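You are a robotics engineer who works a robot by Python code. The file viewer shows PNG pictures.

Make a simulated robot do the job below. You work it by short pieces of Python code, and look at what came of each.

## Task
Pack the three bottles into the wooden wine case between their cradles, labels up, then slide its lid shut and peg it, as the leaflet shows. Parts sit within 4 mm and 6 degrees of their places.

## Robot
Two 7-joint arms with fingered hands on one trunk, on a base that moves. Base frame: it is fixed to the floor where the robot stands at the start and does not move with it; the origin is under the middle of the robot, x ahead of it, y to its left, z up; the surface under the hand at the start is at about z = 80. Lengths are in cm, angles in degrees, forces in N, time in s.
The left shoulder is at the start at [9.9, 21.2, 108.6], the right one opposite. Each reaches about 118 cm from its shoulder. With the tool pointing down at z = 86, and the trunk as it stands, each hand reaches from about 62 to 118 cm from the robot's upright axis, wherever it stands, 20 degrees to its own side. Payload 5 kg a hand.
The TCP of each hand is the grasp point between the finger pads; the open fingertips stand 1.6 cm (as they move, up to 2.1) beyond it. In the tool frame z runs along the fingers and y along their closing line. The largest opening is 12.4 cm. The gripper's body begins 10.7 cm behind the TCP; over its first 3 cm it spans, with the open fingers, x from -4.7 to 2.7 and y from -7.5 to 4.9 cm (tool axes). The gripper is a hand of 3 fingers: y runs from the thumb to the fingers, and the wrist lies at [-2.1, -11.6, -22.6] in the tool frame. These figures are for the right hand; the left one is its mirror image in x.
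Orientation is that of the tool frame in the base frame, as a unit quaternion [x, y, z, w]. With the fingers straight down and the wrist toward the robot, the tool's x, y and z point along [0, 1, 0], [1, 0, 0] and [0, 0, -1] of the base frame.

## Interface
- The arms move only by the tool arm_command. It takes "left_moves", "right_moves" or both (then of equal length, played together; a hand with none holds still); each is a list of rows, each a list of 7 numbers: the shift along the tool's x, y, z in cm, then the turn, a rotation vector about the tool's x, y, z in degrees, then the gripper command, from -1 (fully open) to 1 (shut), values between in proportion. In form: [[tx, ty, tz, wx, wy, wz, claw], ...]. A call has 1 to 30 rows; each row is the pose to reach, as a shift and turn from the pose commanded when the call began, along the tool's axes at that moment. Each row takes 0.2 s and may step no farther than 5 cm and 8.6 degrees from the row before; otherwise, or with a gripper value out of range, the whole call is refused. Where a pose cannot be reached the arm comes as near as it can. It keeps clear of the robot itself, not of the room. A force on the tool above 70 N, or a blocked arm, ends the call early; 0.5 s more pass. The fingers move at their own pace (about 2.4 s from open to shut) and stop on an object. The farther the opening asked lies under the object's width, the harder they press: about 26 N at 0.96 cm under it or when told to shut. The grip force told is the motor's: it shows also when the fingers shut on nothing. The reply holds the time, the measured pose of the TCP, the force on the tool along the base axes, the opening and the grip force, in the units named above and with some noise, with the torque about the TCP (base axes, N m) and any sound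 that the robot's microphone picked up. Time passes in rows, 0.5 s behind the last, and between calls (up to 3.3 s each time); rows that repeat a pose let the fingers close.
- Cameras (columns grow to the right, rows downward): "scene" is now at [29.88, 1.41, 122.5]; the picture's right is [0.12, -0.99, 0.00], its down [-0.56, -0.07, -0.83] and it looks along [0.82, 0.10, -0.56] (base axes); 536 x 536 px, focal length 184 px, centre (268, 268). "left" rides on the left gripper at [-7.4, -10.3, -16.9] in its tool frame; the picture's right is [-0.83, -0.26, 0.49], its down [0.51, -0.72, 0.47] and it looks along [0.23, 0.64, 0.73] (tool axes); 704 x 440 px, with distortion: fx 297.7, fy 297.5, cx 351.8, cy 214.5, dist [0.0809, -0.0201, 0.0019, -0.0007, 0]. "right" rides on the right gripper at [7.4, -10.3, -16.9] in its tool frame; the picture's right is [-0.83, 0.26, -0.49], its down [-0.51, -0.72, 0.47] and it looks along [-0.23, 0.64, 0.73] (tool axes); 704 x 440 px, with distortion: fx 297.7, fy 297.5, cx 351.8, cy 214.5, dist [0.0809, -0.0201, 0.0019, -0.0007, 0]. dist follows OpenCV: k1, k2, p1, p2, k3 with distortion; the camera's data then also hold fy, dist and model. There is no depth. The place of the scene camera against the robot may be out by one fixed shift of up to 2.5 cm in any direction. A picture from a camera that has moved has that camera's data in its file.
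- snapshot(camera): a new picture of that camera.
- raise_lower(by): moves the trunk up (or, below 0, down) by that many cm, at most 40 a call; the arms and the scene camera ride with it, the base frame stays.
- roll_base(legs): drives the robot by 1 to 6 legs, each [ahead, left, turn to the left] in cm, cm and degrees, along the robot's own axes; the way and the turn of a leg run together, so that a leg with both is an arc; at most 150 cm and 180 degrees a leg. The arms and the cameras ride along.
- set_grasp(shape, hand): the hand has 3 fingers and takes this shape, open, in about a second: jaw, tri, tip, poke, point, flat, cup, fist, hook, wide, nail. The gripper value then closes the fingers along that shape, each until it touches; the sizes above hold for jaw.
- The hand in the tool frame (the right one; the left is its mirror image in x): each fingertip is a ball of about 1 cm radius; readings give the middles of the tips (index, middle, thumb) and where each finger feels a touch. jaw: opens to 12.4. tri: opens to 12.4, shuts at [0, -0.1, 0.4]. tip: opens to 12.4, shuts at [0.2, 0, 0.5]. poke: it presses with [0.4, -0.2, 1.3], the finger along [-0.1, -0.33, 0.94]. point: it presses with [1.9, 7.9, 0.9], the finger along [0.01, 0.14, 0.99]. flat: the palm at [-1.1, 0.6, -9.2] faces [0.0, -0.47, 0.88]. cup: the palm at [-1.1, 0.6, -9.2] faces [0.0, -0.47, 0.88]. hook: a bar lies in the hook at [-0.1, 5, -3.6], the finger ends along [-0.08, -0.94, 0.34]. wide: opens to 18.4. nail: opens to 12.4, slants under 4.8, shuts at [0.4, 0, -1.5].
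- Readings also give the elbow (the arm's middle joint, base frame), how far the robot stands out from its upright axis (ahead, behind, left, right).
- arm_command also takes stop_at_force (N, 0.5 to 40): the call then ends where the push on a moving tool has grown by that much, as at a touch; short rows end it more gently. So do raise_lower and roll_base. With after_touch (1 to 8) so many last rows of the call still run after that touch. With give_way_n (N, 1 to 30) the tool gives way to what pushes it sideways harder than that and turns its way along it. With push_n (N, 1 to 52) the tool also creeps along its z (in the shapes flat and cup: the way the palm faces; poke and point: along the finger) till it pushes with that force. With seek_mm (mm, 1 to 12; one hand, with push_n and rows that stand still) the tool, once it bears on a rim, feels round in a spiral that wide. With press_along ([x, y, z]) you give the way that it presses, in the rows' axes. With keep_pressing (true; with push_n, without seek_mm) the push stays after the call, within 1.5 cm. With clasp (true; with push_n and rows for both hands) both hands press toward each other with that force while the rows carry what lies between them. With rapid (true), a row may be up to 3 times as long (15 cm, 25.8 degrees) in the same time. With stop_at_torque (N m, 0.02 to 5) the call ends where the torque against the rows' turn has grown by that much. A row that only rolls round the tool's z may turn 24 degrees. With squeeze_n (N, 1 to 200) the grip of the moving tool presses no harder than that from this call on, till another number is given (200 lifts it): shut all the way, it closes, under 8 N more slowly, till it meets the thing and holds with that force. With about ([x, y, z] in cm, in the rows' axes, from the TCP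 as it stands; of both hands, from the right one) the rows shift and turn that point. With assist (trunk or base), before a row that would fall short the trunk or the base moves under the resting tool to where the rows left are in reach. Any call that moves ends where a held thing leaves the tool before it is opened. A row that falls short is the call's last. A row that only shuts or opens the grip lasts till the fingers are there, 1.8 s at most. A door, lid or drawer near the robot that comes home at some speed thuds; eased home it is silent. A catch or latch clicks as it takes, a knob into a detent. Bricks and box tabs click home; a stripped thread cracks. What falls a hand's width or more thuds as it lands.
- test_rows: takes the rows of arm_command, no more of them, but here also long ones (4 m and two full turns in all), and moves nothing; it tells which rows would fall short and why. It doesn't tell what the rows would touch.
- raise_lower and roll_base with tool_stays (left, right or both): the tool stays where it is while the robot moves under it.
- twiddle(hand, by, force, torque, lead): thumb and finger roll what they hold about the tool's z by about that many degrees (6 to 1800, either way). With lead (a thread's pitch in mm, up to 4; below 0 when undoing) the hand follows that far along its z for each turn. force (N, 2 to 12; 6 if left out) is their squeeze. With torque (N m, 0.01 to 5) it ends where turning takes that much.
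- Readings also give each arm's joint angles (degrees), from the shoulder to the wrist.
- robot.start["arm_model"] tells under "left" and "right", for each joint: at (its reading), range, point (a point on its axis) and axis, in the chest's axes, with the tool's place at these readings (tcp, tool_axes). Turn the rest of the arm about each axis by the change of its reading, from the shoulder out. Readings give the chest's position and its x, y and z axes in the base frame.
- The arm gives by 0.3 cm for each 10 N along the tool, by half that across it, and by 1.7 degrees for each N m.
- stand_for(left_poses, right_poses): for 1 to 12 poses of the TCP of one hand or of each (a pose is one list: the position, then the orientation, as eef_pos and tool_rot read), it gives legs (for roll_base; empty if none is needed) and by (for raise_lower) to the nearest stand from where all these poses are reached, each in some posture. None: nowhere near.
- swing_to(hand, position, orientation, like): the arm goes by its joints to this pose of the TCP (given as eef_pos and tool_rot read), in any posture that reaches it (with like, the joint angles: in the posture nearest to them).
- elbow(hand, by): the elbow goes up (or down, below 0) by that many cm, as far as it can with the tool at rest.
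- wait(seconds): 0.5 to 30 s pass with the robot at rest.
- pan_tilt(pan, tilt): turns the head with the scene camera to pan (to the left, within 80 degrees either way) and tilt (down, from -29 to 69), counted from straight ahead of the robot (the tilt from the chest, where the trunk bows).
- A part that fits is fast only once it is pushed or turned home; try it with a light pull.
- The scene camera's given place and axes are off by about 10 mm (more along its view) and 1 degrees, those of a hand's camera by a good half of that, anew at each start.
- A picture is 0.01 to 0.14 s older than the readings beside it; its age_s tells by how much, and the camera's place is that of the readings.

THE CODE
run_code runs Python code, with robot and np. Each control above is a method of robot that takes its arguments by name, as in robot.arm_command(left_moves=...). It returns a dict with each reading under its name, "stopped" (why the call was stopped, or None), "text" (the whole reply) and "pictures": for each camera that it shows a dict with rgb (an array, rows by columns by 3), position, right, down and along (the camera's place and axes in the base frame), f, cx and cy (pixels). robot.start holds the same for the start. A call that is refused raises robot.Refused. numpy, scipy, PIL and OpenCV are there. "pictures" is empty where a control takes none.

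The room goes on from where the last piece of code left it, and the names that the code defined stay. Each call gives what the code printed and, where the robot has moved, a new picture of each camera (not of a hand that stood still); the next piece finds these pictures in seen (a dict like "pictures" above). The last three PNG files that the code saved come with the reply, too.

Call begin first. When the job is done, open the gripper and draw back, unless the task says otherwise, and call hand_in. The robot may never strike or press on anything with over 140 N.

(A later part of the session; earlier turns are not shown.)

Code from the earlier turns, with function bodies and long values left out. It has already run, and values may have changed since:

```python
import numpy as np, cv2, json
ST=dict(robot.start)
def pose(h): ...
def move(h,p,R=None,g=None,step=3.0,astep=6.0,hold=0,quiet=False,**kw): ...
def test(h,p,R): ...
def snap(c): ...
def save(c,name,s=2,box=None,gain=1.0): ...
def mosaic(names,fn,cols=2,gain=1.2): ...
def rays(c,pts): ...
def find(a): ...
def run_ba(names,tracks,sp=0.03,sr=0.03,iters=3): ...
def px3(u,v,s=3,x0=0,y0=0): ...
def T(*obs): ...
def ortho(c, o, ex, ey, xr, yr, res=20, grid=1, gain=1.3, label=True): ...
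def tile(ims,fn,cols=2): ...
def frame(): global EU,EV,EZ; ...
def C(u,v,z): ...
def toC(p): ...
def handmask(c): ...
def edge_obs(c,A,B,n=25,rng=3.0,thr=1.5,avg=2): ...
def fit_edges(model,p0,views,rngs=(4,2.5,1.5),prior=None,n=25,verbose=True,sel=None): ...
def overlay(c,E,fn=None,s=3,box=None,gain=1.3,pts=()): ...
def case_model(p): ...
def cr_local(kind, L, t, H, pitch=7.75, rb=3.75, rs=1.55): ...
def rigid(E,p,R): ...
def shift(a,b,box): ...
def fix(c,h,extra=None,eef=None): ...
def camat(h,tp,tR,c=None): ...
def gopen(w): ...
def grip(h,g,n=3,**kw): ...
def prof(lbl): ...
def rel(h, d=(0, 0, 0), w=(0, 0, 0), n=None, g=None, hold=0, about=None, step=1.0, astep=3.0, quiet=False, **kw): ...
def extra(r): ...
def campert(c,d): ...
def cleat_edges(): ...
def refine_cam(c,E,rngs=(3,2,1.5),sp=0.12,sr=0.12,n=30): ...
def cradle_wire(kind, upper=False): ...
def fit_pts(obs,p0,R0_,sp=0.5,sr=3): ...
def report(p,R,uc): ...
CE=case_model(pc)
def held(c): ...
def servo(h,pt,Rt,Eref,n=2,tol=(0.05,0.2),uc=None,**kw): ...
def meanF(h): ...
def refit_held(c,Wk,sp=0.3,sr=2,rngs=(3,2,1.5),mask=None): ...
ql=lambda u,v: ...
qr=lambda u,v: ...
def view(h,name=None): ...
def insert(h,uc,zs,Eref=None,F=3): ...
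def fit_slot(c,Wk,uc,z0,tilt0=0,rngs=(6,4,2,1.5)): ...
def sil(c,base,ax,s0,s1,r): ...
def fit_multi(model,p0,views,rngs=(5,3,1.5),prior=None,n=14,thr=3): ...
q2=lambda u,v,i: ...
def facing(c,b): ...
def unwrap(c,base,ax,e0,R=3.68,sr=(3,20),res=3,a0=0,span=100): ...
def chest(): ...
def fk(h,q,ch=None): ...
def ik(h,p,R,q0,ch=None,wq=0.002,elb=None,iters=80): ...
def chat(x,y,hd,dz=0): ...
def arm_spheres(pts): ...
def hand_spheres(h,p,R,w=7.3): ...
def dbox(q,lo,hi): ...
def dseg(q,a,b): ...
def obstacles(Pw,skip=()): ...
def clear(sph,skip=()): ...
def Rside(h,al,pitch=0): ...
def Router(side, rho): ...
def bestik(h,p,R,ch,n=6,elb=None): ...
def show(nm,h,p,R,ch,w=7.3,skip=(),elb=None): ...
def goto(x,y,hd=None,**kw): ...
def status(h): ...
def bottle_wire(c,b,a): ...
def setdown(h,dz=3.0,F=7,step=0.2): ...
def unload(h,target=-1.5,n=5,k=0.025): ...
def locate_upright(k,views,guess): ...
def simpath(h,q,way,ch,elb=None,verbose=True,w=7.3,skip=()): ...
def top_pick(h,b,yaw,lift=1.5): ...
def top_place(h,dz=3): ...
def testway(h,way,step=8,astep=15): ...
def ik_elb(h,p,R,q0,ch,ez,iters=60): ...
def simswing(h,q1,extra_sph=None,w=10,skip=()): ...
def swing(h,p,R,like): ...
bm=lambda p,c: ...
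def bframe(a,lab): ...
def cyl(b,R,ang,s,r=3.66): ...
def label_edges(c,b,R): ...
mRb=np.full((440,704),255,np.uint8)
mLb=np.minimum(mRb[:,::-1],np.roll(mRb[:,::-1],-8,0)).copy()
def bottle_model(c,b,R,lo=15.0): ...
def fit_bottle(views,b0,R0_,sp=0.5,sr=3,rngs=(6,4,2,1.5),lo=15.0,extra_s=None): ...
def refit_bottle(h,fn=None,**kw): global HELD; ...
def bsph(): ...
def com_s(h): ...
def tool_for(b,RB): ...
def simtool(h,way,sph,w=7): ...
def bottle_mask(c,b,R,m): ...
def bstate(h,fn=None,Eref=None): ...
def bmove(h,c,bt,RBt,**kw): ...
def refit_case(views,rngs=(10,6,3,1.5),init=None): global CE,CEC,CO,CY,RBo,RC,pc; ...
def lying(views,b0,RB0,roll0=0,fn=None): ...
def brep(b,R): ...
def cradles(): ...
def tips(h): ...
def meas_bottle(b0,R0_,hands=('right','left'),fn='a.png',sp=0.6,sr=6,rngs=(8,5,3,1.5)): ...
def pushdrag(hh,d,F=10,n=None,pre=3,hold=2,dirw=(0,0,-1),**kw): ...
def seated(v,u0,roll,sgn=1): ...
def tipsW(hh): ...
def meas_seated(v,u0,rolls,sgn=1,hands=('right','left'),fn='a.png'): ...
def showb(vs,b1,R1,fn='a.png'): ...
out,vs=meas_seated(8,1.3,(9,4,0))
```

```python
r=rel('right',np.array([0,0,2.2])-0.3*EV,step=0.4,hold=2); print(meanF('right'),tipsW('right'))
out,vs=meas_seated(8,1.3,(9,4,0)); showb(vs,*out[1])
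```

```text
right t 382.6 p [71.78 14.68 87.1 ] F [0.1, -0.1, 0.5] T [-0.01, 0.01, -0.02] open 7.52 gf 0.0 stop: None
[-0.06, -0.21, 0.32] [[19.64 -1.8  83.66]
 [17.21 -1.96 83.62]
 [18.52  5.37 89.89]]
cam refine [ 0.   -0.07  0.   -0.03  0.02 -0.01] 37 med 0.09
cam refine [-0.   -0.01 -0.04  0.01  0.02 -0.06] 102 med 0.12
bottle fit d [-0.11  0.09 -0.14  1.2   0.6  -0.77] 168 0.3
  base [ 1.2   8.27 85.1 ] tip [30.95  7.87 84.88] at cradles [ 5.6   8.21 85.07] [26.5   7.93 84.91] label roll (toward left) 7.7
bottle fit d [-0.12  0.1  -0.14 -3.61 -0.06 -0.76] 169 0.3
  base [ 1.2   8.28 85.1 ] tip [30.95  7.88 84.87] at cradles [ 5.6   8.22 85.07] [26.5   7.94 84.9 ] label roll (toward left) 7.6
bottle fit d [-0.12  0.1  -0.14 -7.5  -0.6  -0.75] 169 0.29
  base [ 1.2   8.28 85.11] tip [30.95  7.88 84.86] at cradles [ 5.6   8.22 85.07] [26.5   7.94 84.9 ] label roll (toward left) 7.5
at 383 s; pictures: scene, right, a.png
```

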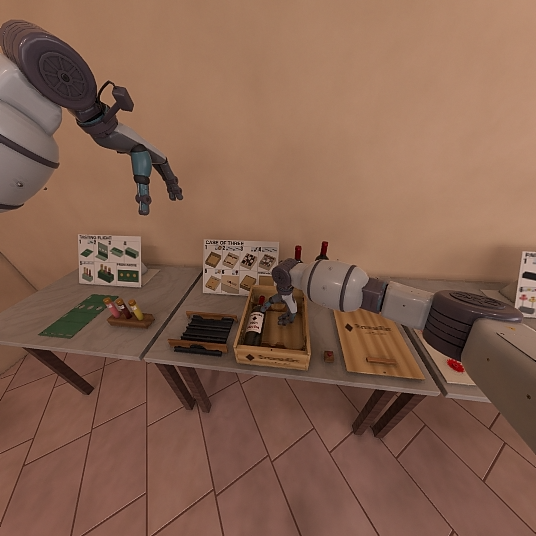

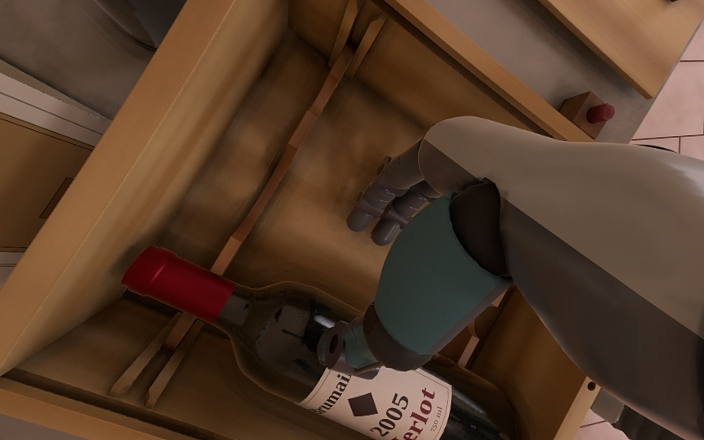

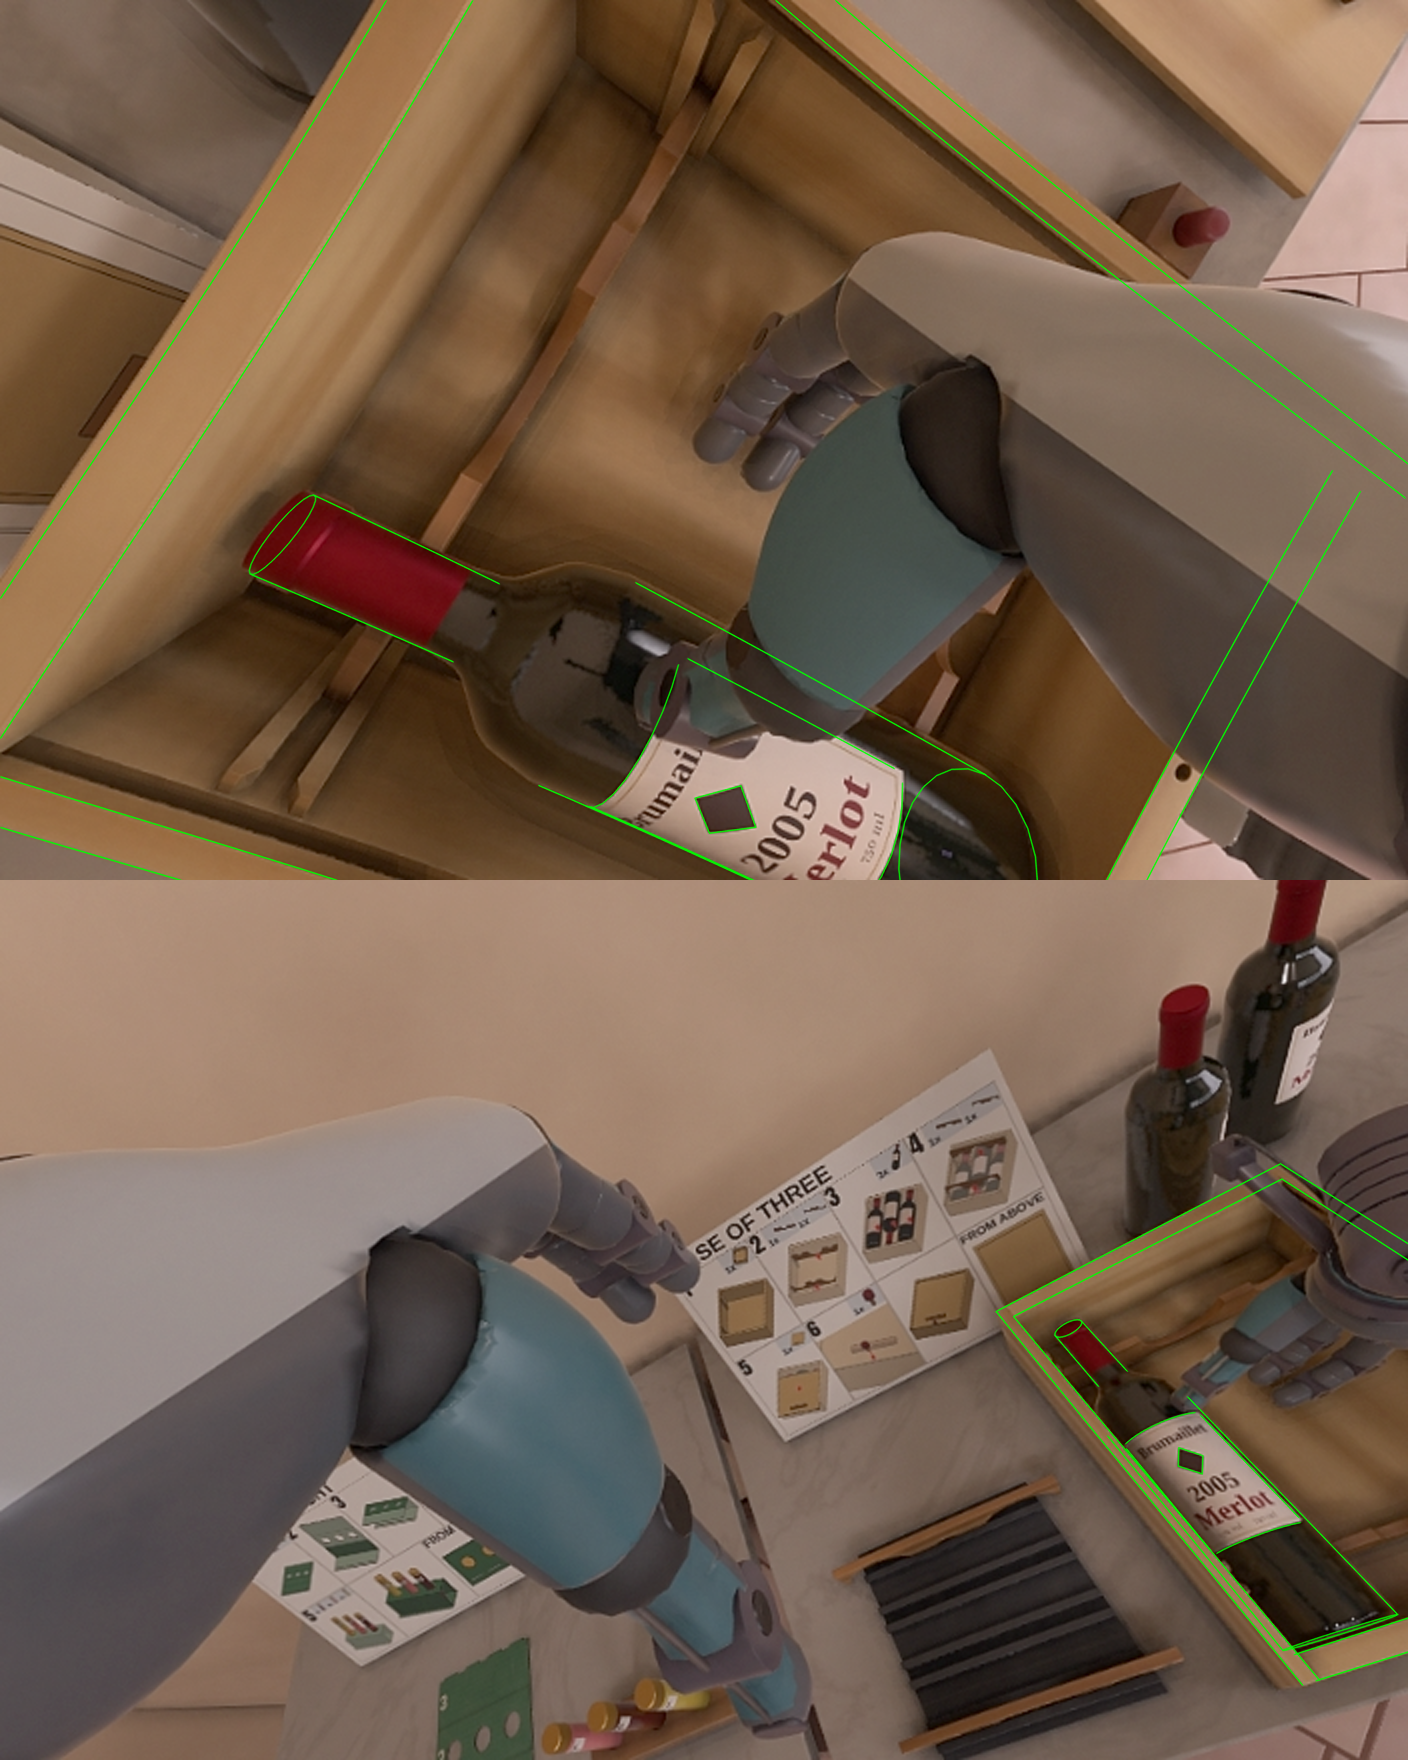

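```python
r=rel('right',np.array([0,0,0.6]),step=0.4,quiet=True)
r=rel('right',2.4*EV-0.5*EU,step=0.8,hold=1); print(tipsW('right'))
r=rel('right',[0,0,-1.6],step=0.2,stop_at_force=5); print(tipsW('right'))
r=pushdrag('right',-0.9*EV+0.35*EU,23,pre=8,keep_pressing=True); print(tipsW('right'))
out,vs=meas_seated(8,1.3,(5,0,-4)); showb(vs,*out[1])
```

```text
right t 385.0 p [70.96 17.01 87.66] F [-0.5, -0.2, 0.5] T [-0.01, 0.0, 0.01] open 7.53 gf 0.0 stop: None
[[19.17  0.62 84.22]
 [16.74  0.47 84.18]
 [18.06  7.79 90.45]]
right t 387.4 p [70.9  16.99 86.43] F [0.0, -0.2, 2.8] T [0.12, 0.01, 0.01] open 7.57 gf 0.0 stop: stopped in row 8 (right hand): the force on the tool changed by as much as was asked; the commanded pose now lies on the row's line, as far along as the tool got
[[19.12  0.65 82.96]
 [16.69  0.49 82.91]
 [18.01  7.94 89.33]]
right t 391.7 p [71.31 16.59 86.22] F [-3.7, 5.7, 22.4] T [0.89, 0.12, 0.09] open 7.45 gf 0.0 stop: None
  | left_mean force: [-0.03, 0.12, -0.02]
  | left_fingertips: [[-1.23, 7.1, 0.43], [1.22, 7.23, 0.52], [-0.03, -7.3, 0.22]]
  | right_mean force: [-3.51, 5.38, 24.02]
  | right_still pressing with: 23
  | right_fingertips: [[1.16, 4.71, 0.56], [-1.27, 4.86, 0.49], [-0.12, -5.0, 0.29]]
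  | right_touch: [-, -, [-0.25, -4.83, 1.14]]
[18.3   3.42 86.22]
[[19.51  0.29 82.67]
 [17.08  0.12 82.6 ]
 [18.14  7.34 89.34]]
cam refine [ 0.02 -0.02 -0.09 -0.   -0.02 -0.01] 60 med 0.2
cam refine [ 0.    0.04 -0.01  0.04 -0.   -0.04] 107 med 0.17
bottle fit d [ 0.02  0.1  -0.27 -0.25 -0.14 -0.52] 171 0.34
  base [ 1.33  8.2  84.86] tip [31.08  7.93 84.91] at cradles [ 5.73  8.16 84.87] [26.63  7.97 84.9 ] label roll (toward left) 5.3
bottle fit d [ 0.01  0.1  -0.27 -5.04 -0.83 -0.53] 171 0.35
  base [ 1.33  8.21 84.86] tip [31.08  7.93 84.91] at cradles [ 5.73  8.17 84.87] [26.63  7.97 84.9 ] label roll (toward left) 5.1
bottle fit d [ 0.01  0.1  -0.27 -8.87 -1.38 -0.54] 171 0.36
  base [ 1.33  8.21 84.86] tip [31.08  7.93 84.91] at cradles [ 5.73  8.17 84.87] [26.63  7.98 84.9 ] label roll (toward left) 5.0
at 392 s; pictures: scene, right, a.png
```

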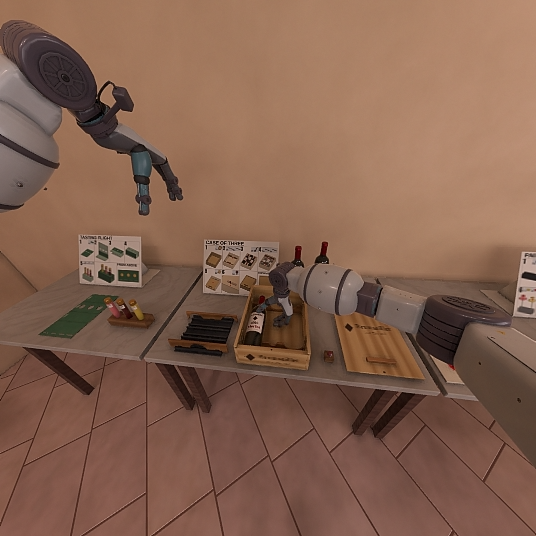

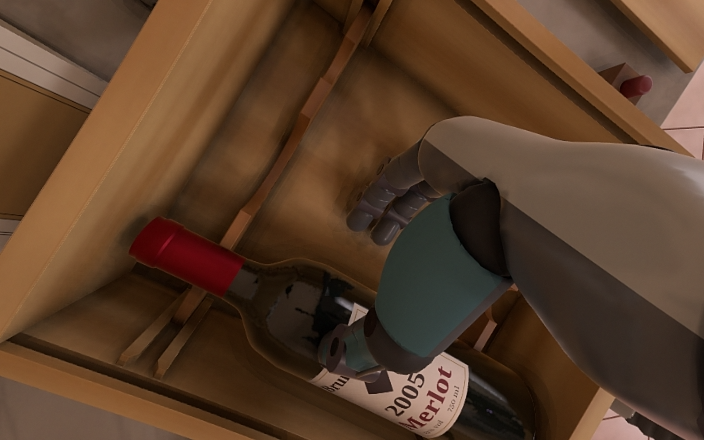

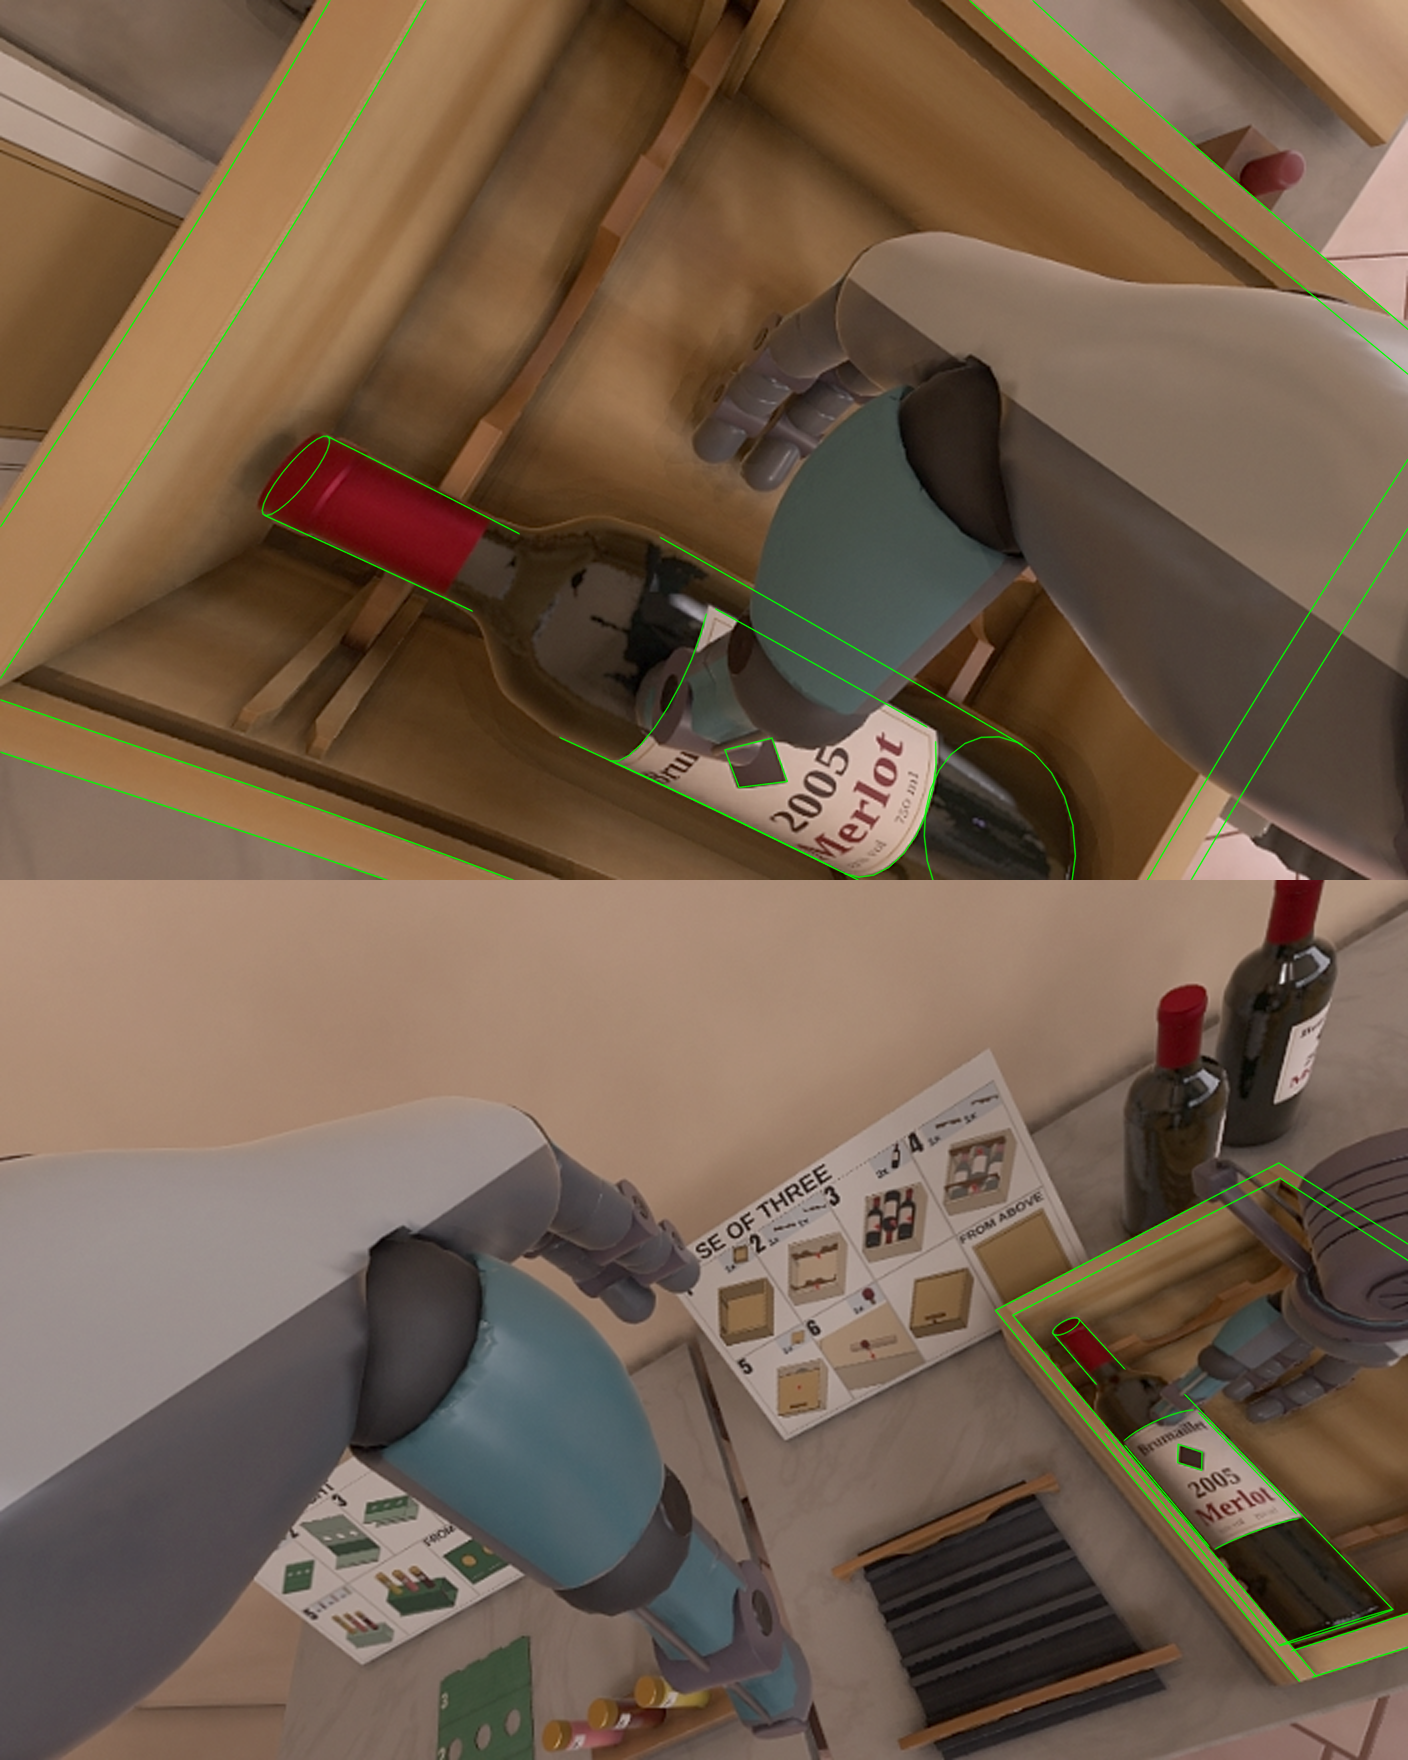

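```python
r=pushdrag('right',-0.45*EV+0.1*EU,23,pre=1,keep_pressing=True); print(tipsW('right'))
out,vs=meas_seated(8,1.3,(2,-2)); showb(vs,*out[1])
```

```text
right t 393.6 p [71.7  15.51 86.27] F [-1.1, -4.6, 21.0] T [0.96, 0.22, 0.09] open 6.78 gf 0.0 stop: None
  | left_mean force: [-0.16, 0.29, 0.06]
  | left_fingertips: [[-1.23, 7.1, 0.43], [1.22, 7.23, 0.52], [-0.03, -7.3, 0.22]]
  | right_mean force: [-0.53, -3.21, 23.64]
  | right_still pressing with: 23
  | right_fingertips: [[1.16, 4.71, 0.56], [-1.27, 4.86, 0.49], [0.13, -4.16, 0.46]]
  | right_touch: [-, -, [-0.61, -4.45, 1.49]]
[18.53  2.29 86.27]
[[19.7  -0.85 82.72]
 [17.27 -1.01 82.67]
 [18.65  5.71 88.69]]
cam refine [ 0.    0.06  0.03  0.03  0.01 -0.04] 50 med 0.1
cam refine [ 0.01 -0.   -0.01  0.   -0.01 -0.04] 111 med 0.15
bottle fit d [-0.03  0.17 -0.09 -5.95 -1.24 -0.45] 168 0.35
  base [ 1.3   8.26 84.98] tip [31.05  8.04 85.17] at cradles [ 5.7   8.23 85.01] [26.6   8.07 85.14] label roll (toward left) 8.1
bottle fit d [-0.04  0.23 -0.08 -8.89 -1.56 -0.62] 170 0.28
  base [ 1.3   8.35 85.01] tip [31.05  8.04 85.15] at cradles [ 5.7   8.31 85.03] [26.6   8.09 85.13] label roll (toward left) 7.0
at 394 s; pictures: scene, right, a.png
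```

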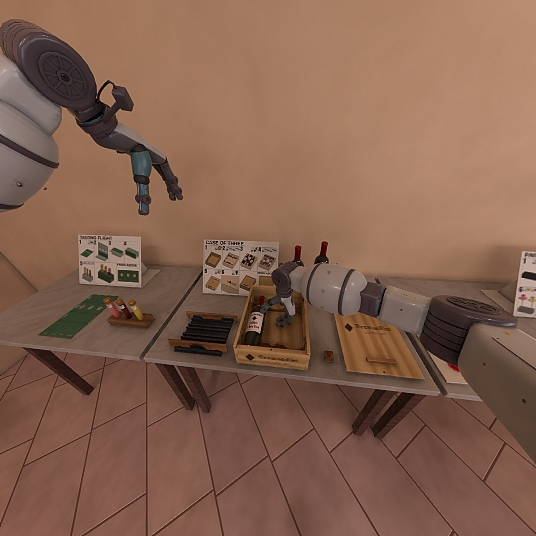

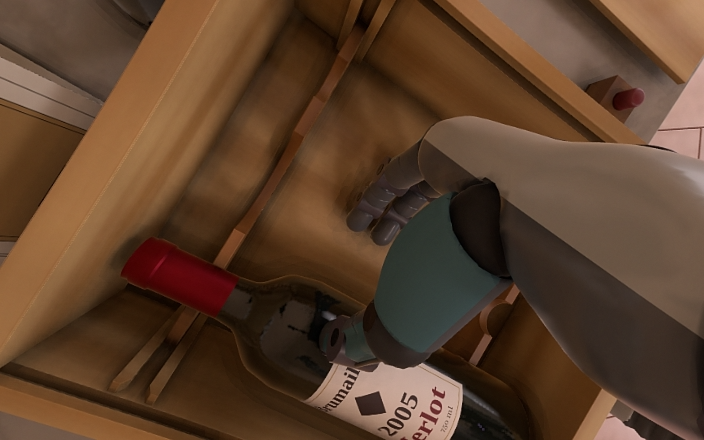

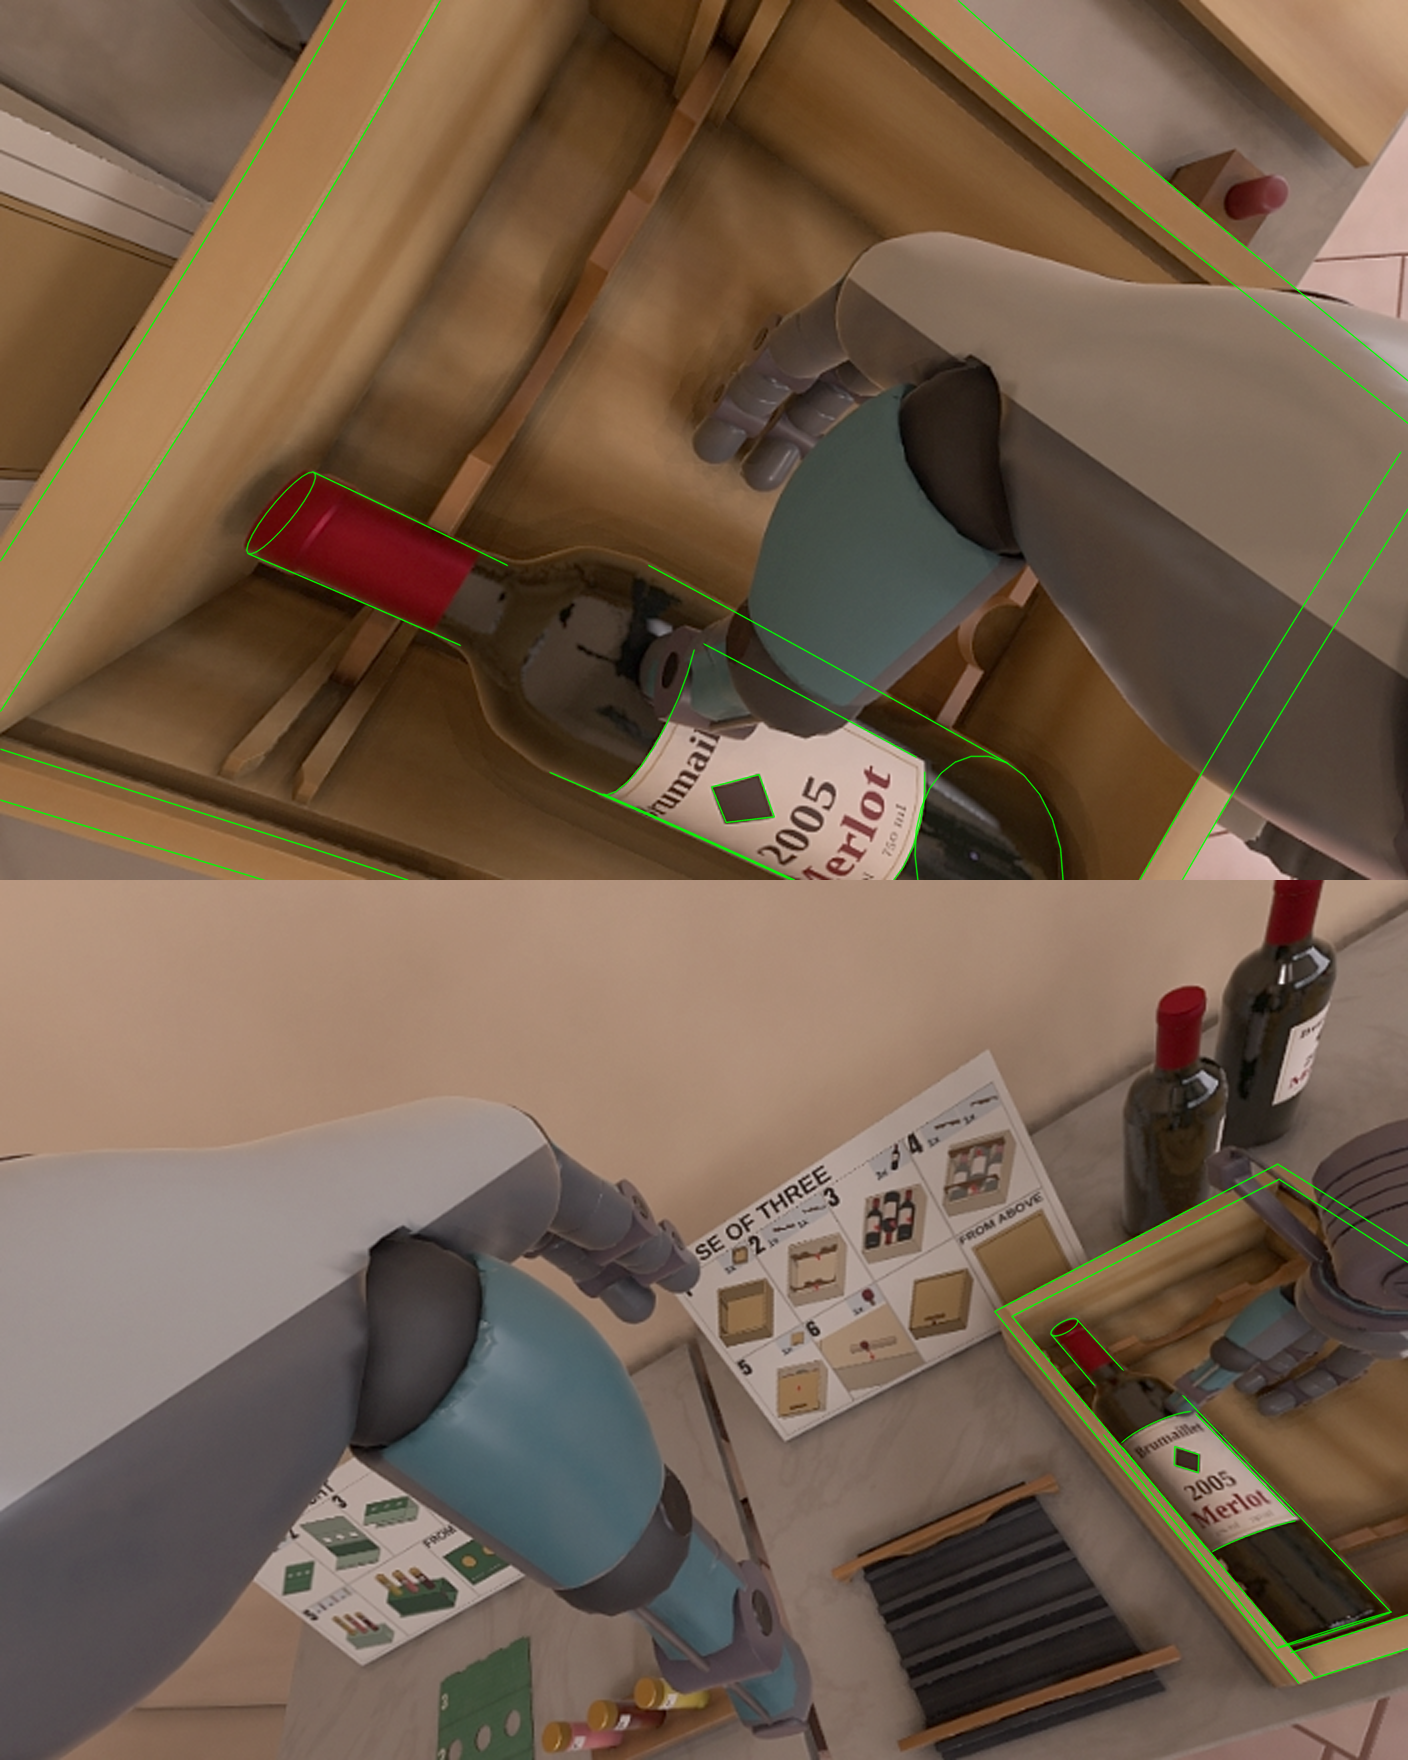

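```python
r=rel('right',np.array([0,0,2.6]),step=0.4,quiet=True)
print(tipsW('right'))
r=rel('right',3.0*EV,w=5*EU*1,step=0.8,hold=1); print(tipsW('right')); p,Rt=pose('right'); print('rho',np.degrees(np.arctan2(Rt[:,2]@EV,-Rt[2,2]))); status('right')
```

```text
[[19.59 -0.63 84.09]
 [17.16 -0.79 84.04]
 [18.36  6.53 90.29]]
right t 398.7 p [71.15 18.81 87.6 ] F [1.2, 0.2, -0.3] T [-0.02, 0.0, 0.01] open 7.54 gf 0.1 stop: None
[[19.6   2.68 83.88]
 [17.17  2.55 83.83]
 [18.45  9.28 90.69]]
rho 44.80119114828767
right q [83.6, 17.6, -85.3, 76.2, 74.9, -76.9, 149.2] elbow [50.51, -28.39, 117.77] arm clr (np.float64(13.83), 'caseR', 8)
at 399 s; pictures: scene, right
```

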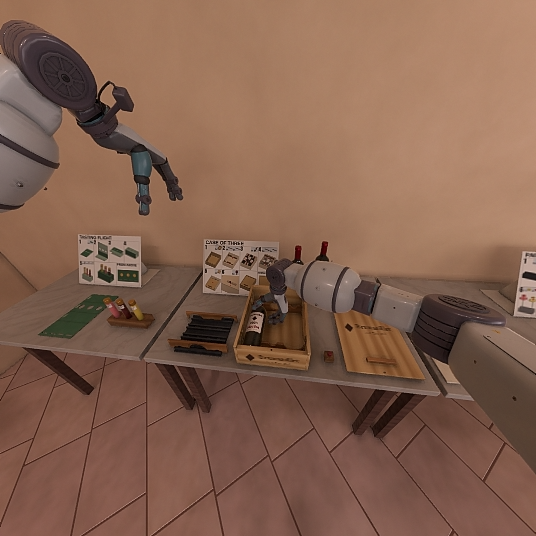

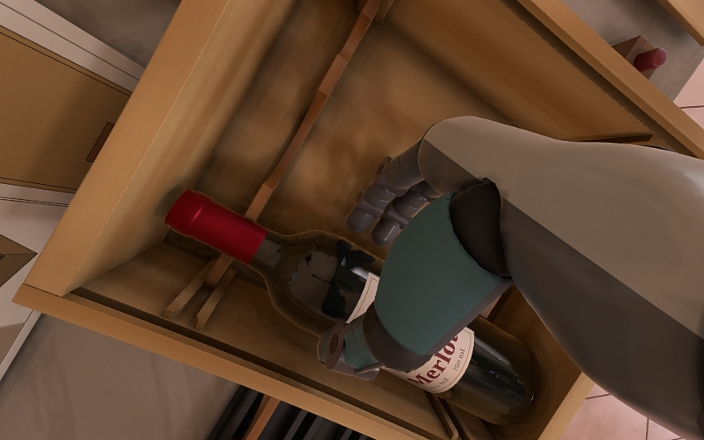

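```python
r=grip('right',gopen(6.7),4); print(tipsW('right'))
r=rel('right',[0,0,-2.0],step=0.2,stop_at_force=5); print(tipsW('right'))
r=pushdrag('right',-1.2*EV+0.15*EU,24,pre=8,keep_pressing=True); print(tipsW('right'))
out,vs=meas_seated(8,1.3,(5,0,-4)); showb(vs,*out[1])
```

```text
[[19.67  2.95 84.21]
 [17.26  2.97 84.19]
 [18.53  8.98 90.45]]
right t 402.6 p [71.02 18.88 86.31] F [-0.2, 0.9, 4.7] T [0.1, 0.04, -0.04] open 6.99 gf 0.0 stop: stopped in row 9 (right hand): the force on the tool changed by as much as was asked; the commanded pose now lies on the row's line, as far along as the tool got
[[19.56  3.08 82.94]
 [17.15  3.09 82.92]
 [18.41  9.31 89.26]]
right t 407.2 p [71.17 18.57 86.2 ] F [-4.9, 15.1, 24.3] T [0.46, 0.05, 0.11] open 6.45 gf 0.1 stop: None
  | left_mean force: [-0.39, -0.37, 0.22]
  | left_fingertips: [[-1.23, 7.1, 0.43], [1.22, 7.23, 0.52], [-0.03, -7.3, 0.22]]
  | right_mean force: [-3.55, 15.42, 25.75]
  | right_still pressing with: 24
  | right_fingertips: [[1.23, 4.25, 0.49], [-1.18, 4.27, 0.51], [0.02, -4.62, 0.47]]
  | right_touch: [-, -, [-0.03, -3.91, 0.62]]
[18.46  5.4  86.2 ]
[[19.72  2.8  82.81]
 [17.31  2.81 82.76]
 [18.46  8.94 89.21]]
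cam refine [-0.05  0.04  0.02  0.01  0.03 -0.01] 42 med 0.08
cam refine [-0.03  0.06 -0.03  0.07  0.04 -0.03] 105 med 0.16
bottle fit d [ 0.02  0.04 -0.02  3.82  0.21 -0.08] 134 0.25
  base [ 1.32  8.05 85.05] tip [31.07  8.01 85.24] at cradles [ 5.72  8.05 85.08] [26.62  8.01 85.21] label roll (toward left) 1.2
bottle fit d [ 0.02  0.04 -0.03 -0.8  -0.49 -0.12] 134 0.23
  base [ 1.32  8.06 85.05] tip [31.07  8.   85.24] at cradles [ 5.72  8.06 85.07] [26.62  8.01 85.21] label roll (toward left) 0.9
bottle fit d [ 0.01  0.04 -0.03 -4.57 -1.03 -0.11] 134 0.25
  base [ 1.32  8.06 85.05] tip [31.07  8.01 85.23] at cradles [ 5.72  8.05 85.07] [26.62  8.02 85.2 ] label roll (toward left) 0.7
at 407 s; pictures: scene, right, left, a.png
```

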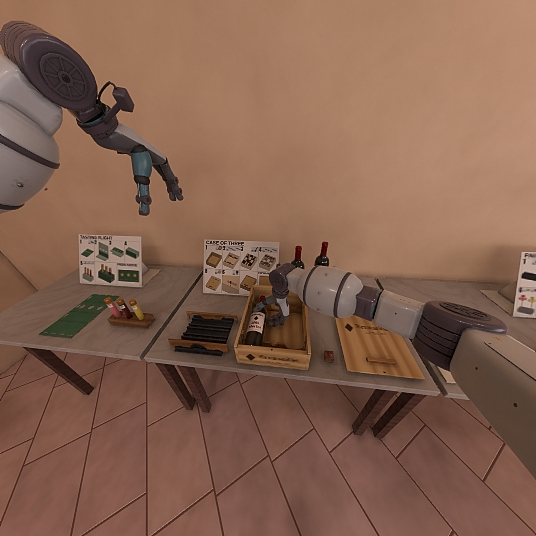

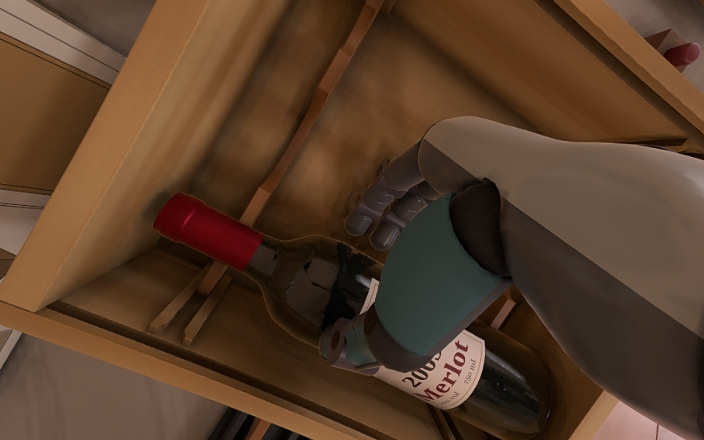

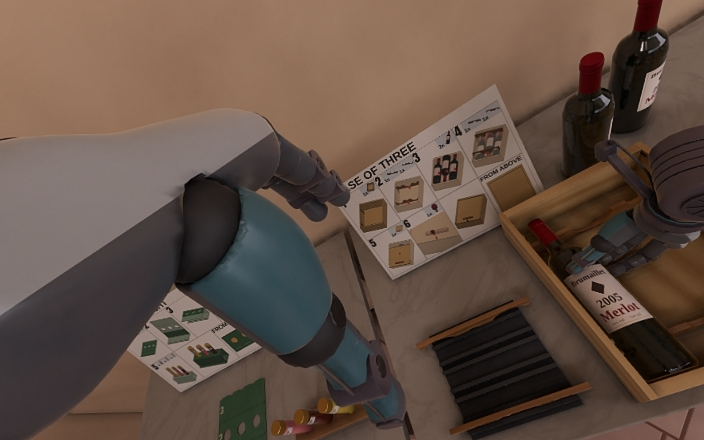

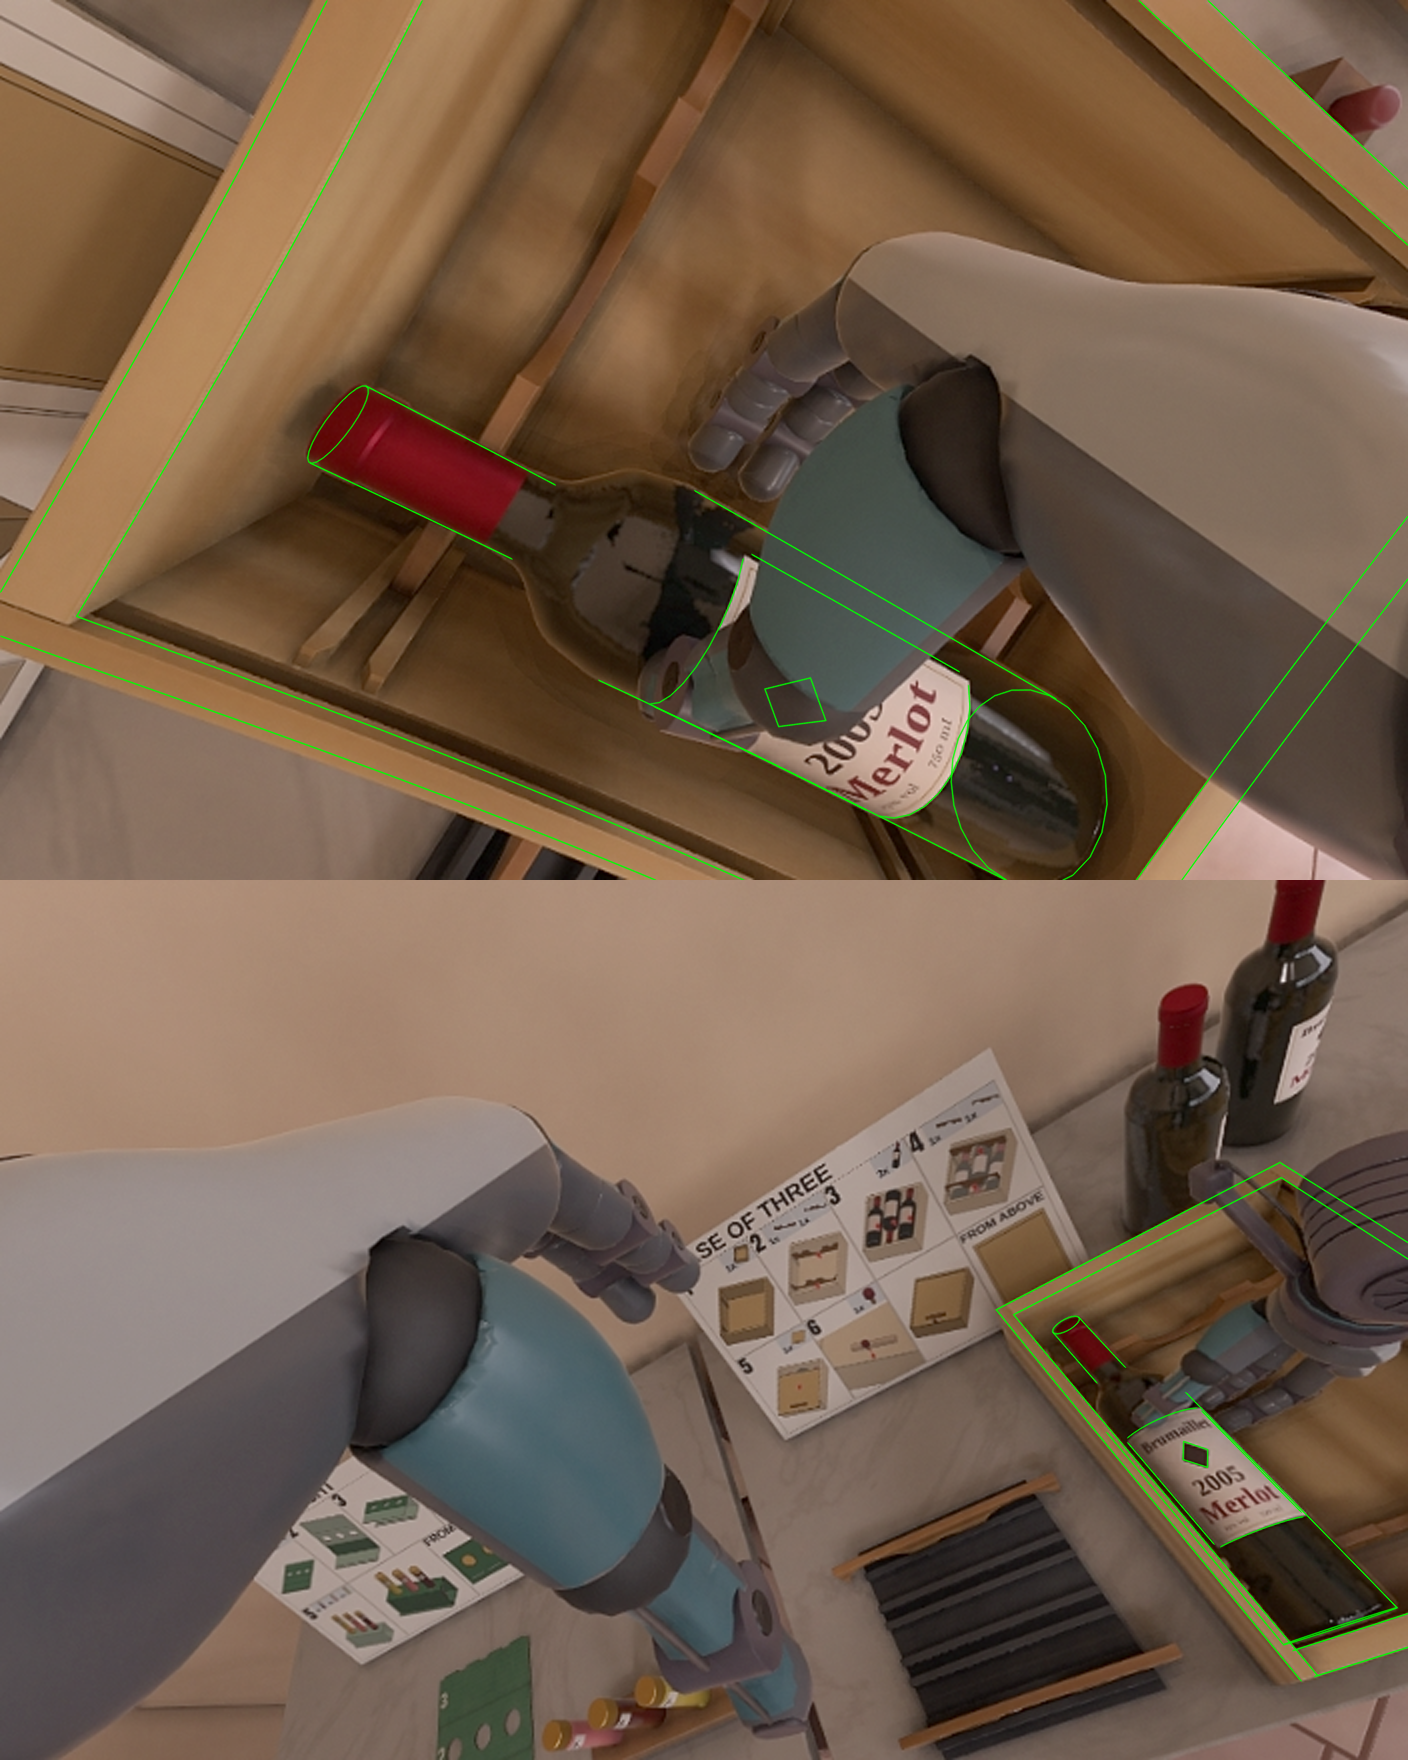

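```python
r=pushdrag('right',-0.15*EV+0.05*EU,24,pre=1,keep_pressing=True)
r=rel('right',np.array([0,0,1.3])+0.5*EV,step=0.3,quiet=True); print(ST['right_force'],tipsW('right'))
r=rel('right',np.array([0,0,3.0])-1.5*EV,step=0.6,hold=2); print(tipsW('right'))
out,vs=meas_seated(8,1.3,(3,0,-3)); showb(vs,*out[1])
```

```text
right t 408.4 p [71.29 18.4  86.25] F [-4.0, 17.1, 23.8] T [0.35, 0.03, 0.06] open 6.36 gf 0.0 stop: None
  | left_mean force: [-0.2, -0.14, 0.54]
  | left_fingertips: [[-1.23, 7.1, 0.43], [1.22, 7.23, 0.52], [-0.03, -7.3, 0.22]]
  | right_mean force: [-3.97, 16.74, 23.64]
  | right_still pressing with: 24
  | right_fingertips: [[1.23, 4.25, 0.49], [-1.18, 4.27, 0.51], [0.02, -4.62, 0.47]]
  | right_touch: [-, -, [-0.22, -3.88, 0.64]]
[18.55  5.21 86.25]
[-2.9, 5.9, 13.3] [[19.82  2.51 83.63]
 [17.41  2.51 83.59]
 [18.51  7.86 89.33]]
right t 411.8 p [71.59 16.67 89.43] F [0.8, 0.1, 0.1] T [-0.02, 0.03, 0.03] open 6.67 gf 0.1 stop: None
[[19.81  0.78 86.09]
 [17.4   0.8  86.06]
 [18.75  6.85 92.23]]
cam refine [-0.02 -0.   -0.1   0.   -0.03  0.02] 80 med 0.15
cam refine [-0.07  0.04 -0.    0.05  0.07 -0.04] 112 med 0.16
bottle fit d [ 0.1  -0.   -0.25 -7.83 -1.2  -0.01] 127 0.3
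  base [ 1.4   7.98 84.89] tip [31.15  7.98 84.9 ] at cradles [ 5.8   7.98 84.89] [26.7   7.98 84.9 ] label roll (toward left) 10.9
bottle fit d [ 0.11 -0.02 -0.23 -4.02 -0.72  0.  ] 124 0.36
  base [ 1.4   7.96 84.9 ] tip [31.15  7.96 84.96] at cradles [ 5.8   7.96 84.91] [26.7   7.96 84.95] label roll (toward left) 4.1
bottle fit d [ 0.11 -0.04 -0.22  7.72  0.94  0.04] 156 0.33
  base [ 1.41  7.93 84.88] tip [31.16  7.95 85.  ] at cradles [ 5.81  7.94 84.9 ] [26.71  7.94 84.98] label roll (toward left) -10.8
at 412 s; pictures: scene, right, left, a.png
```

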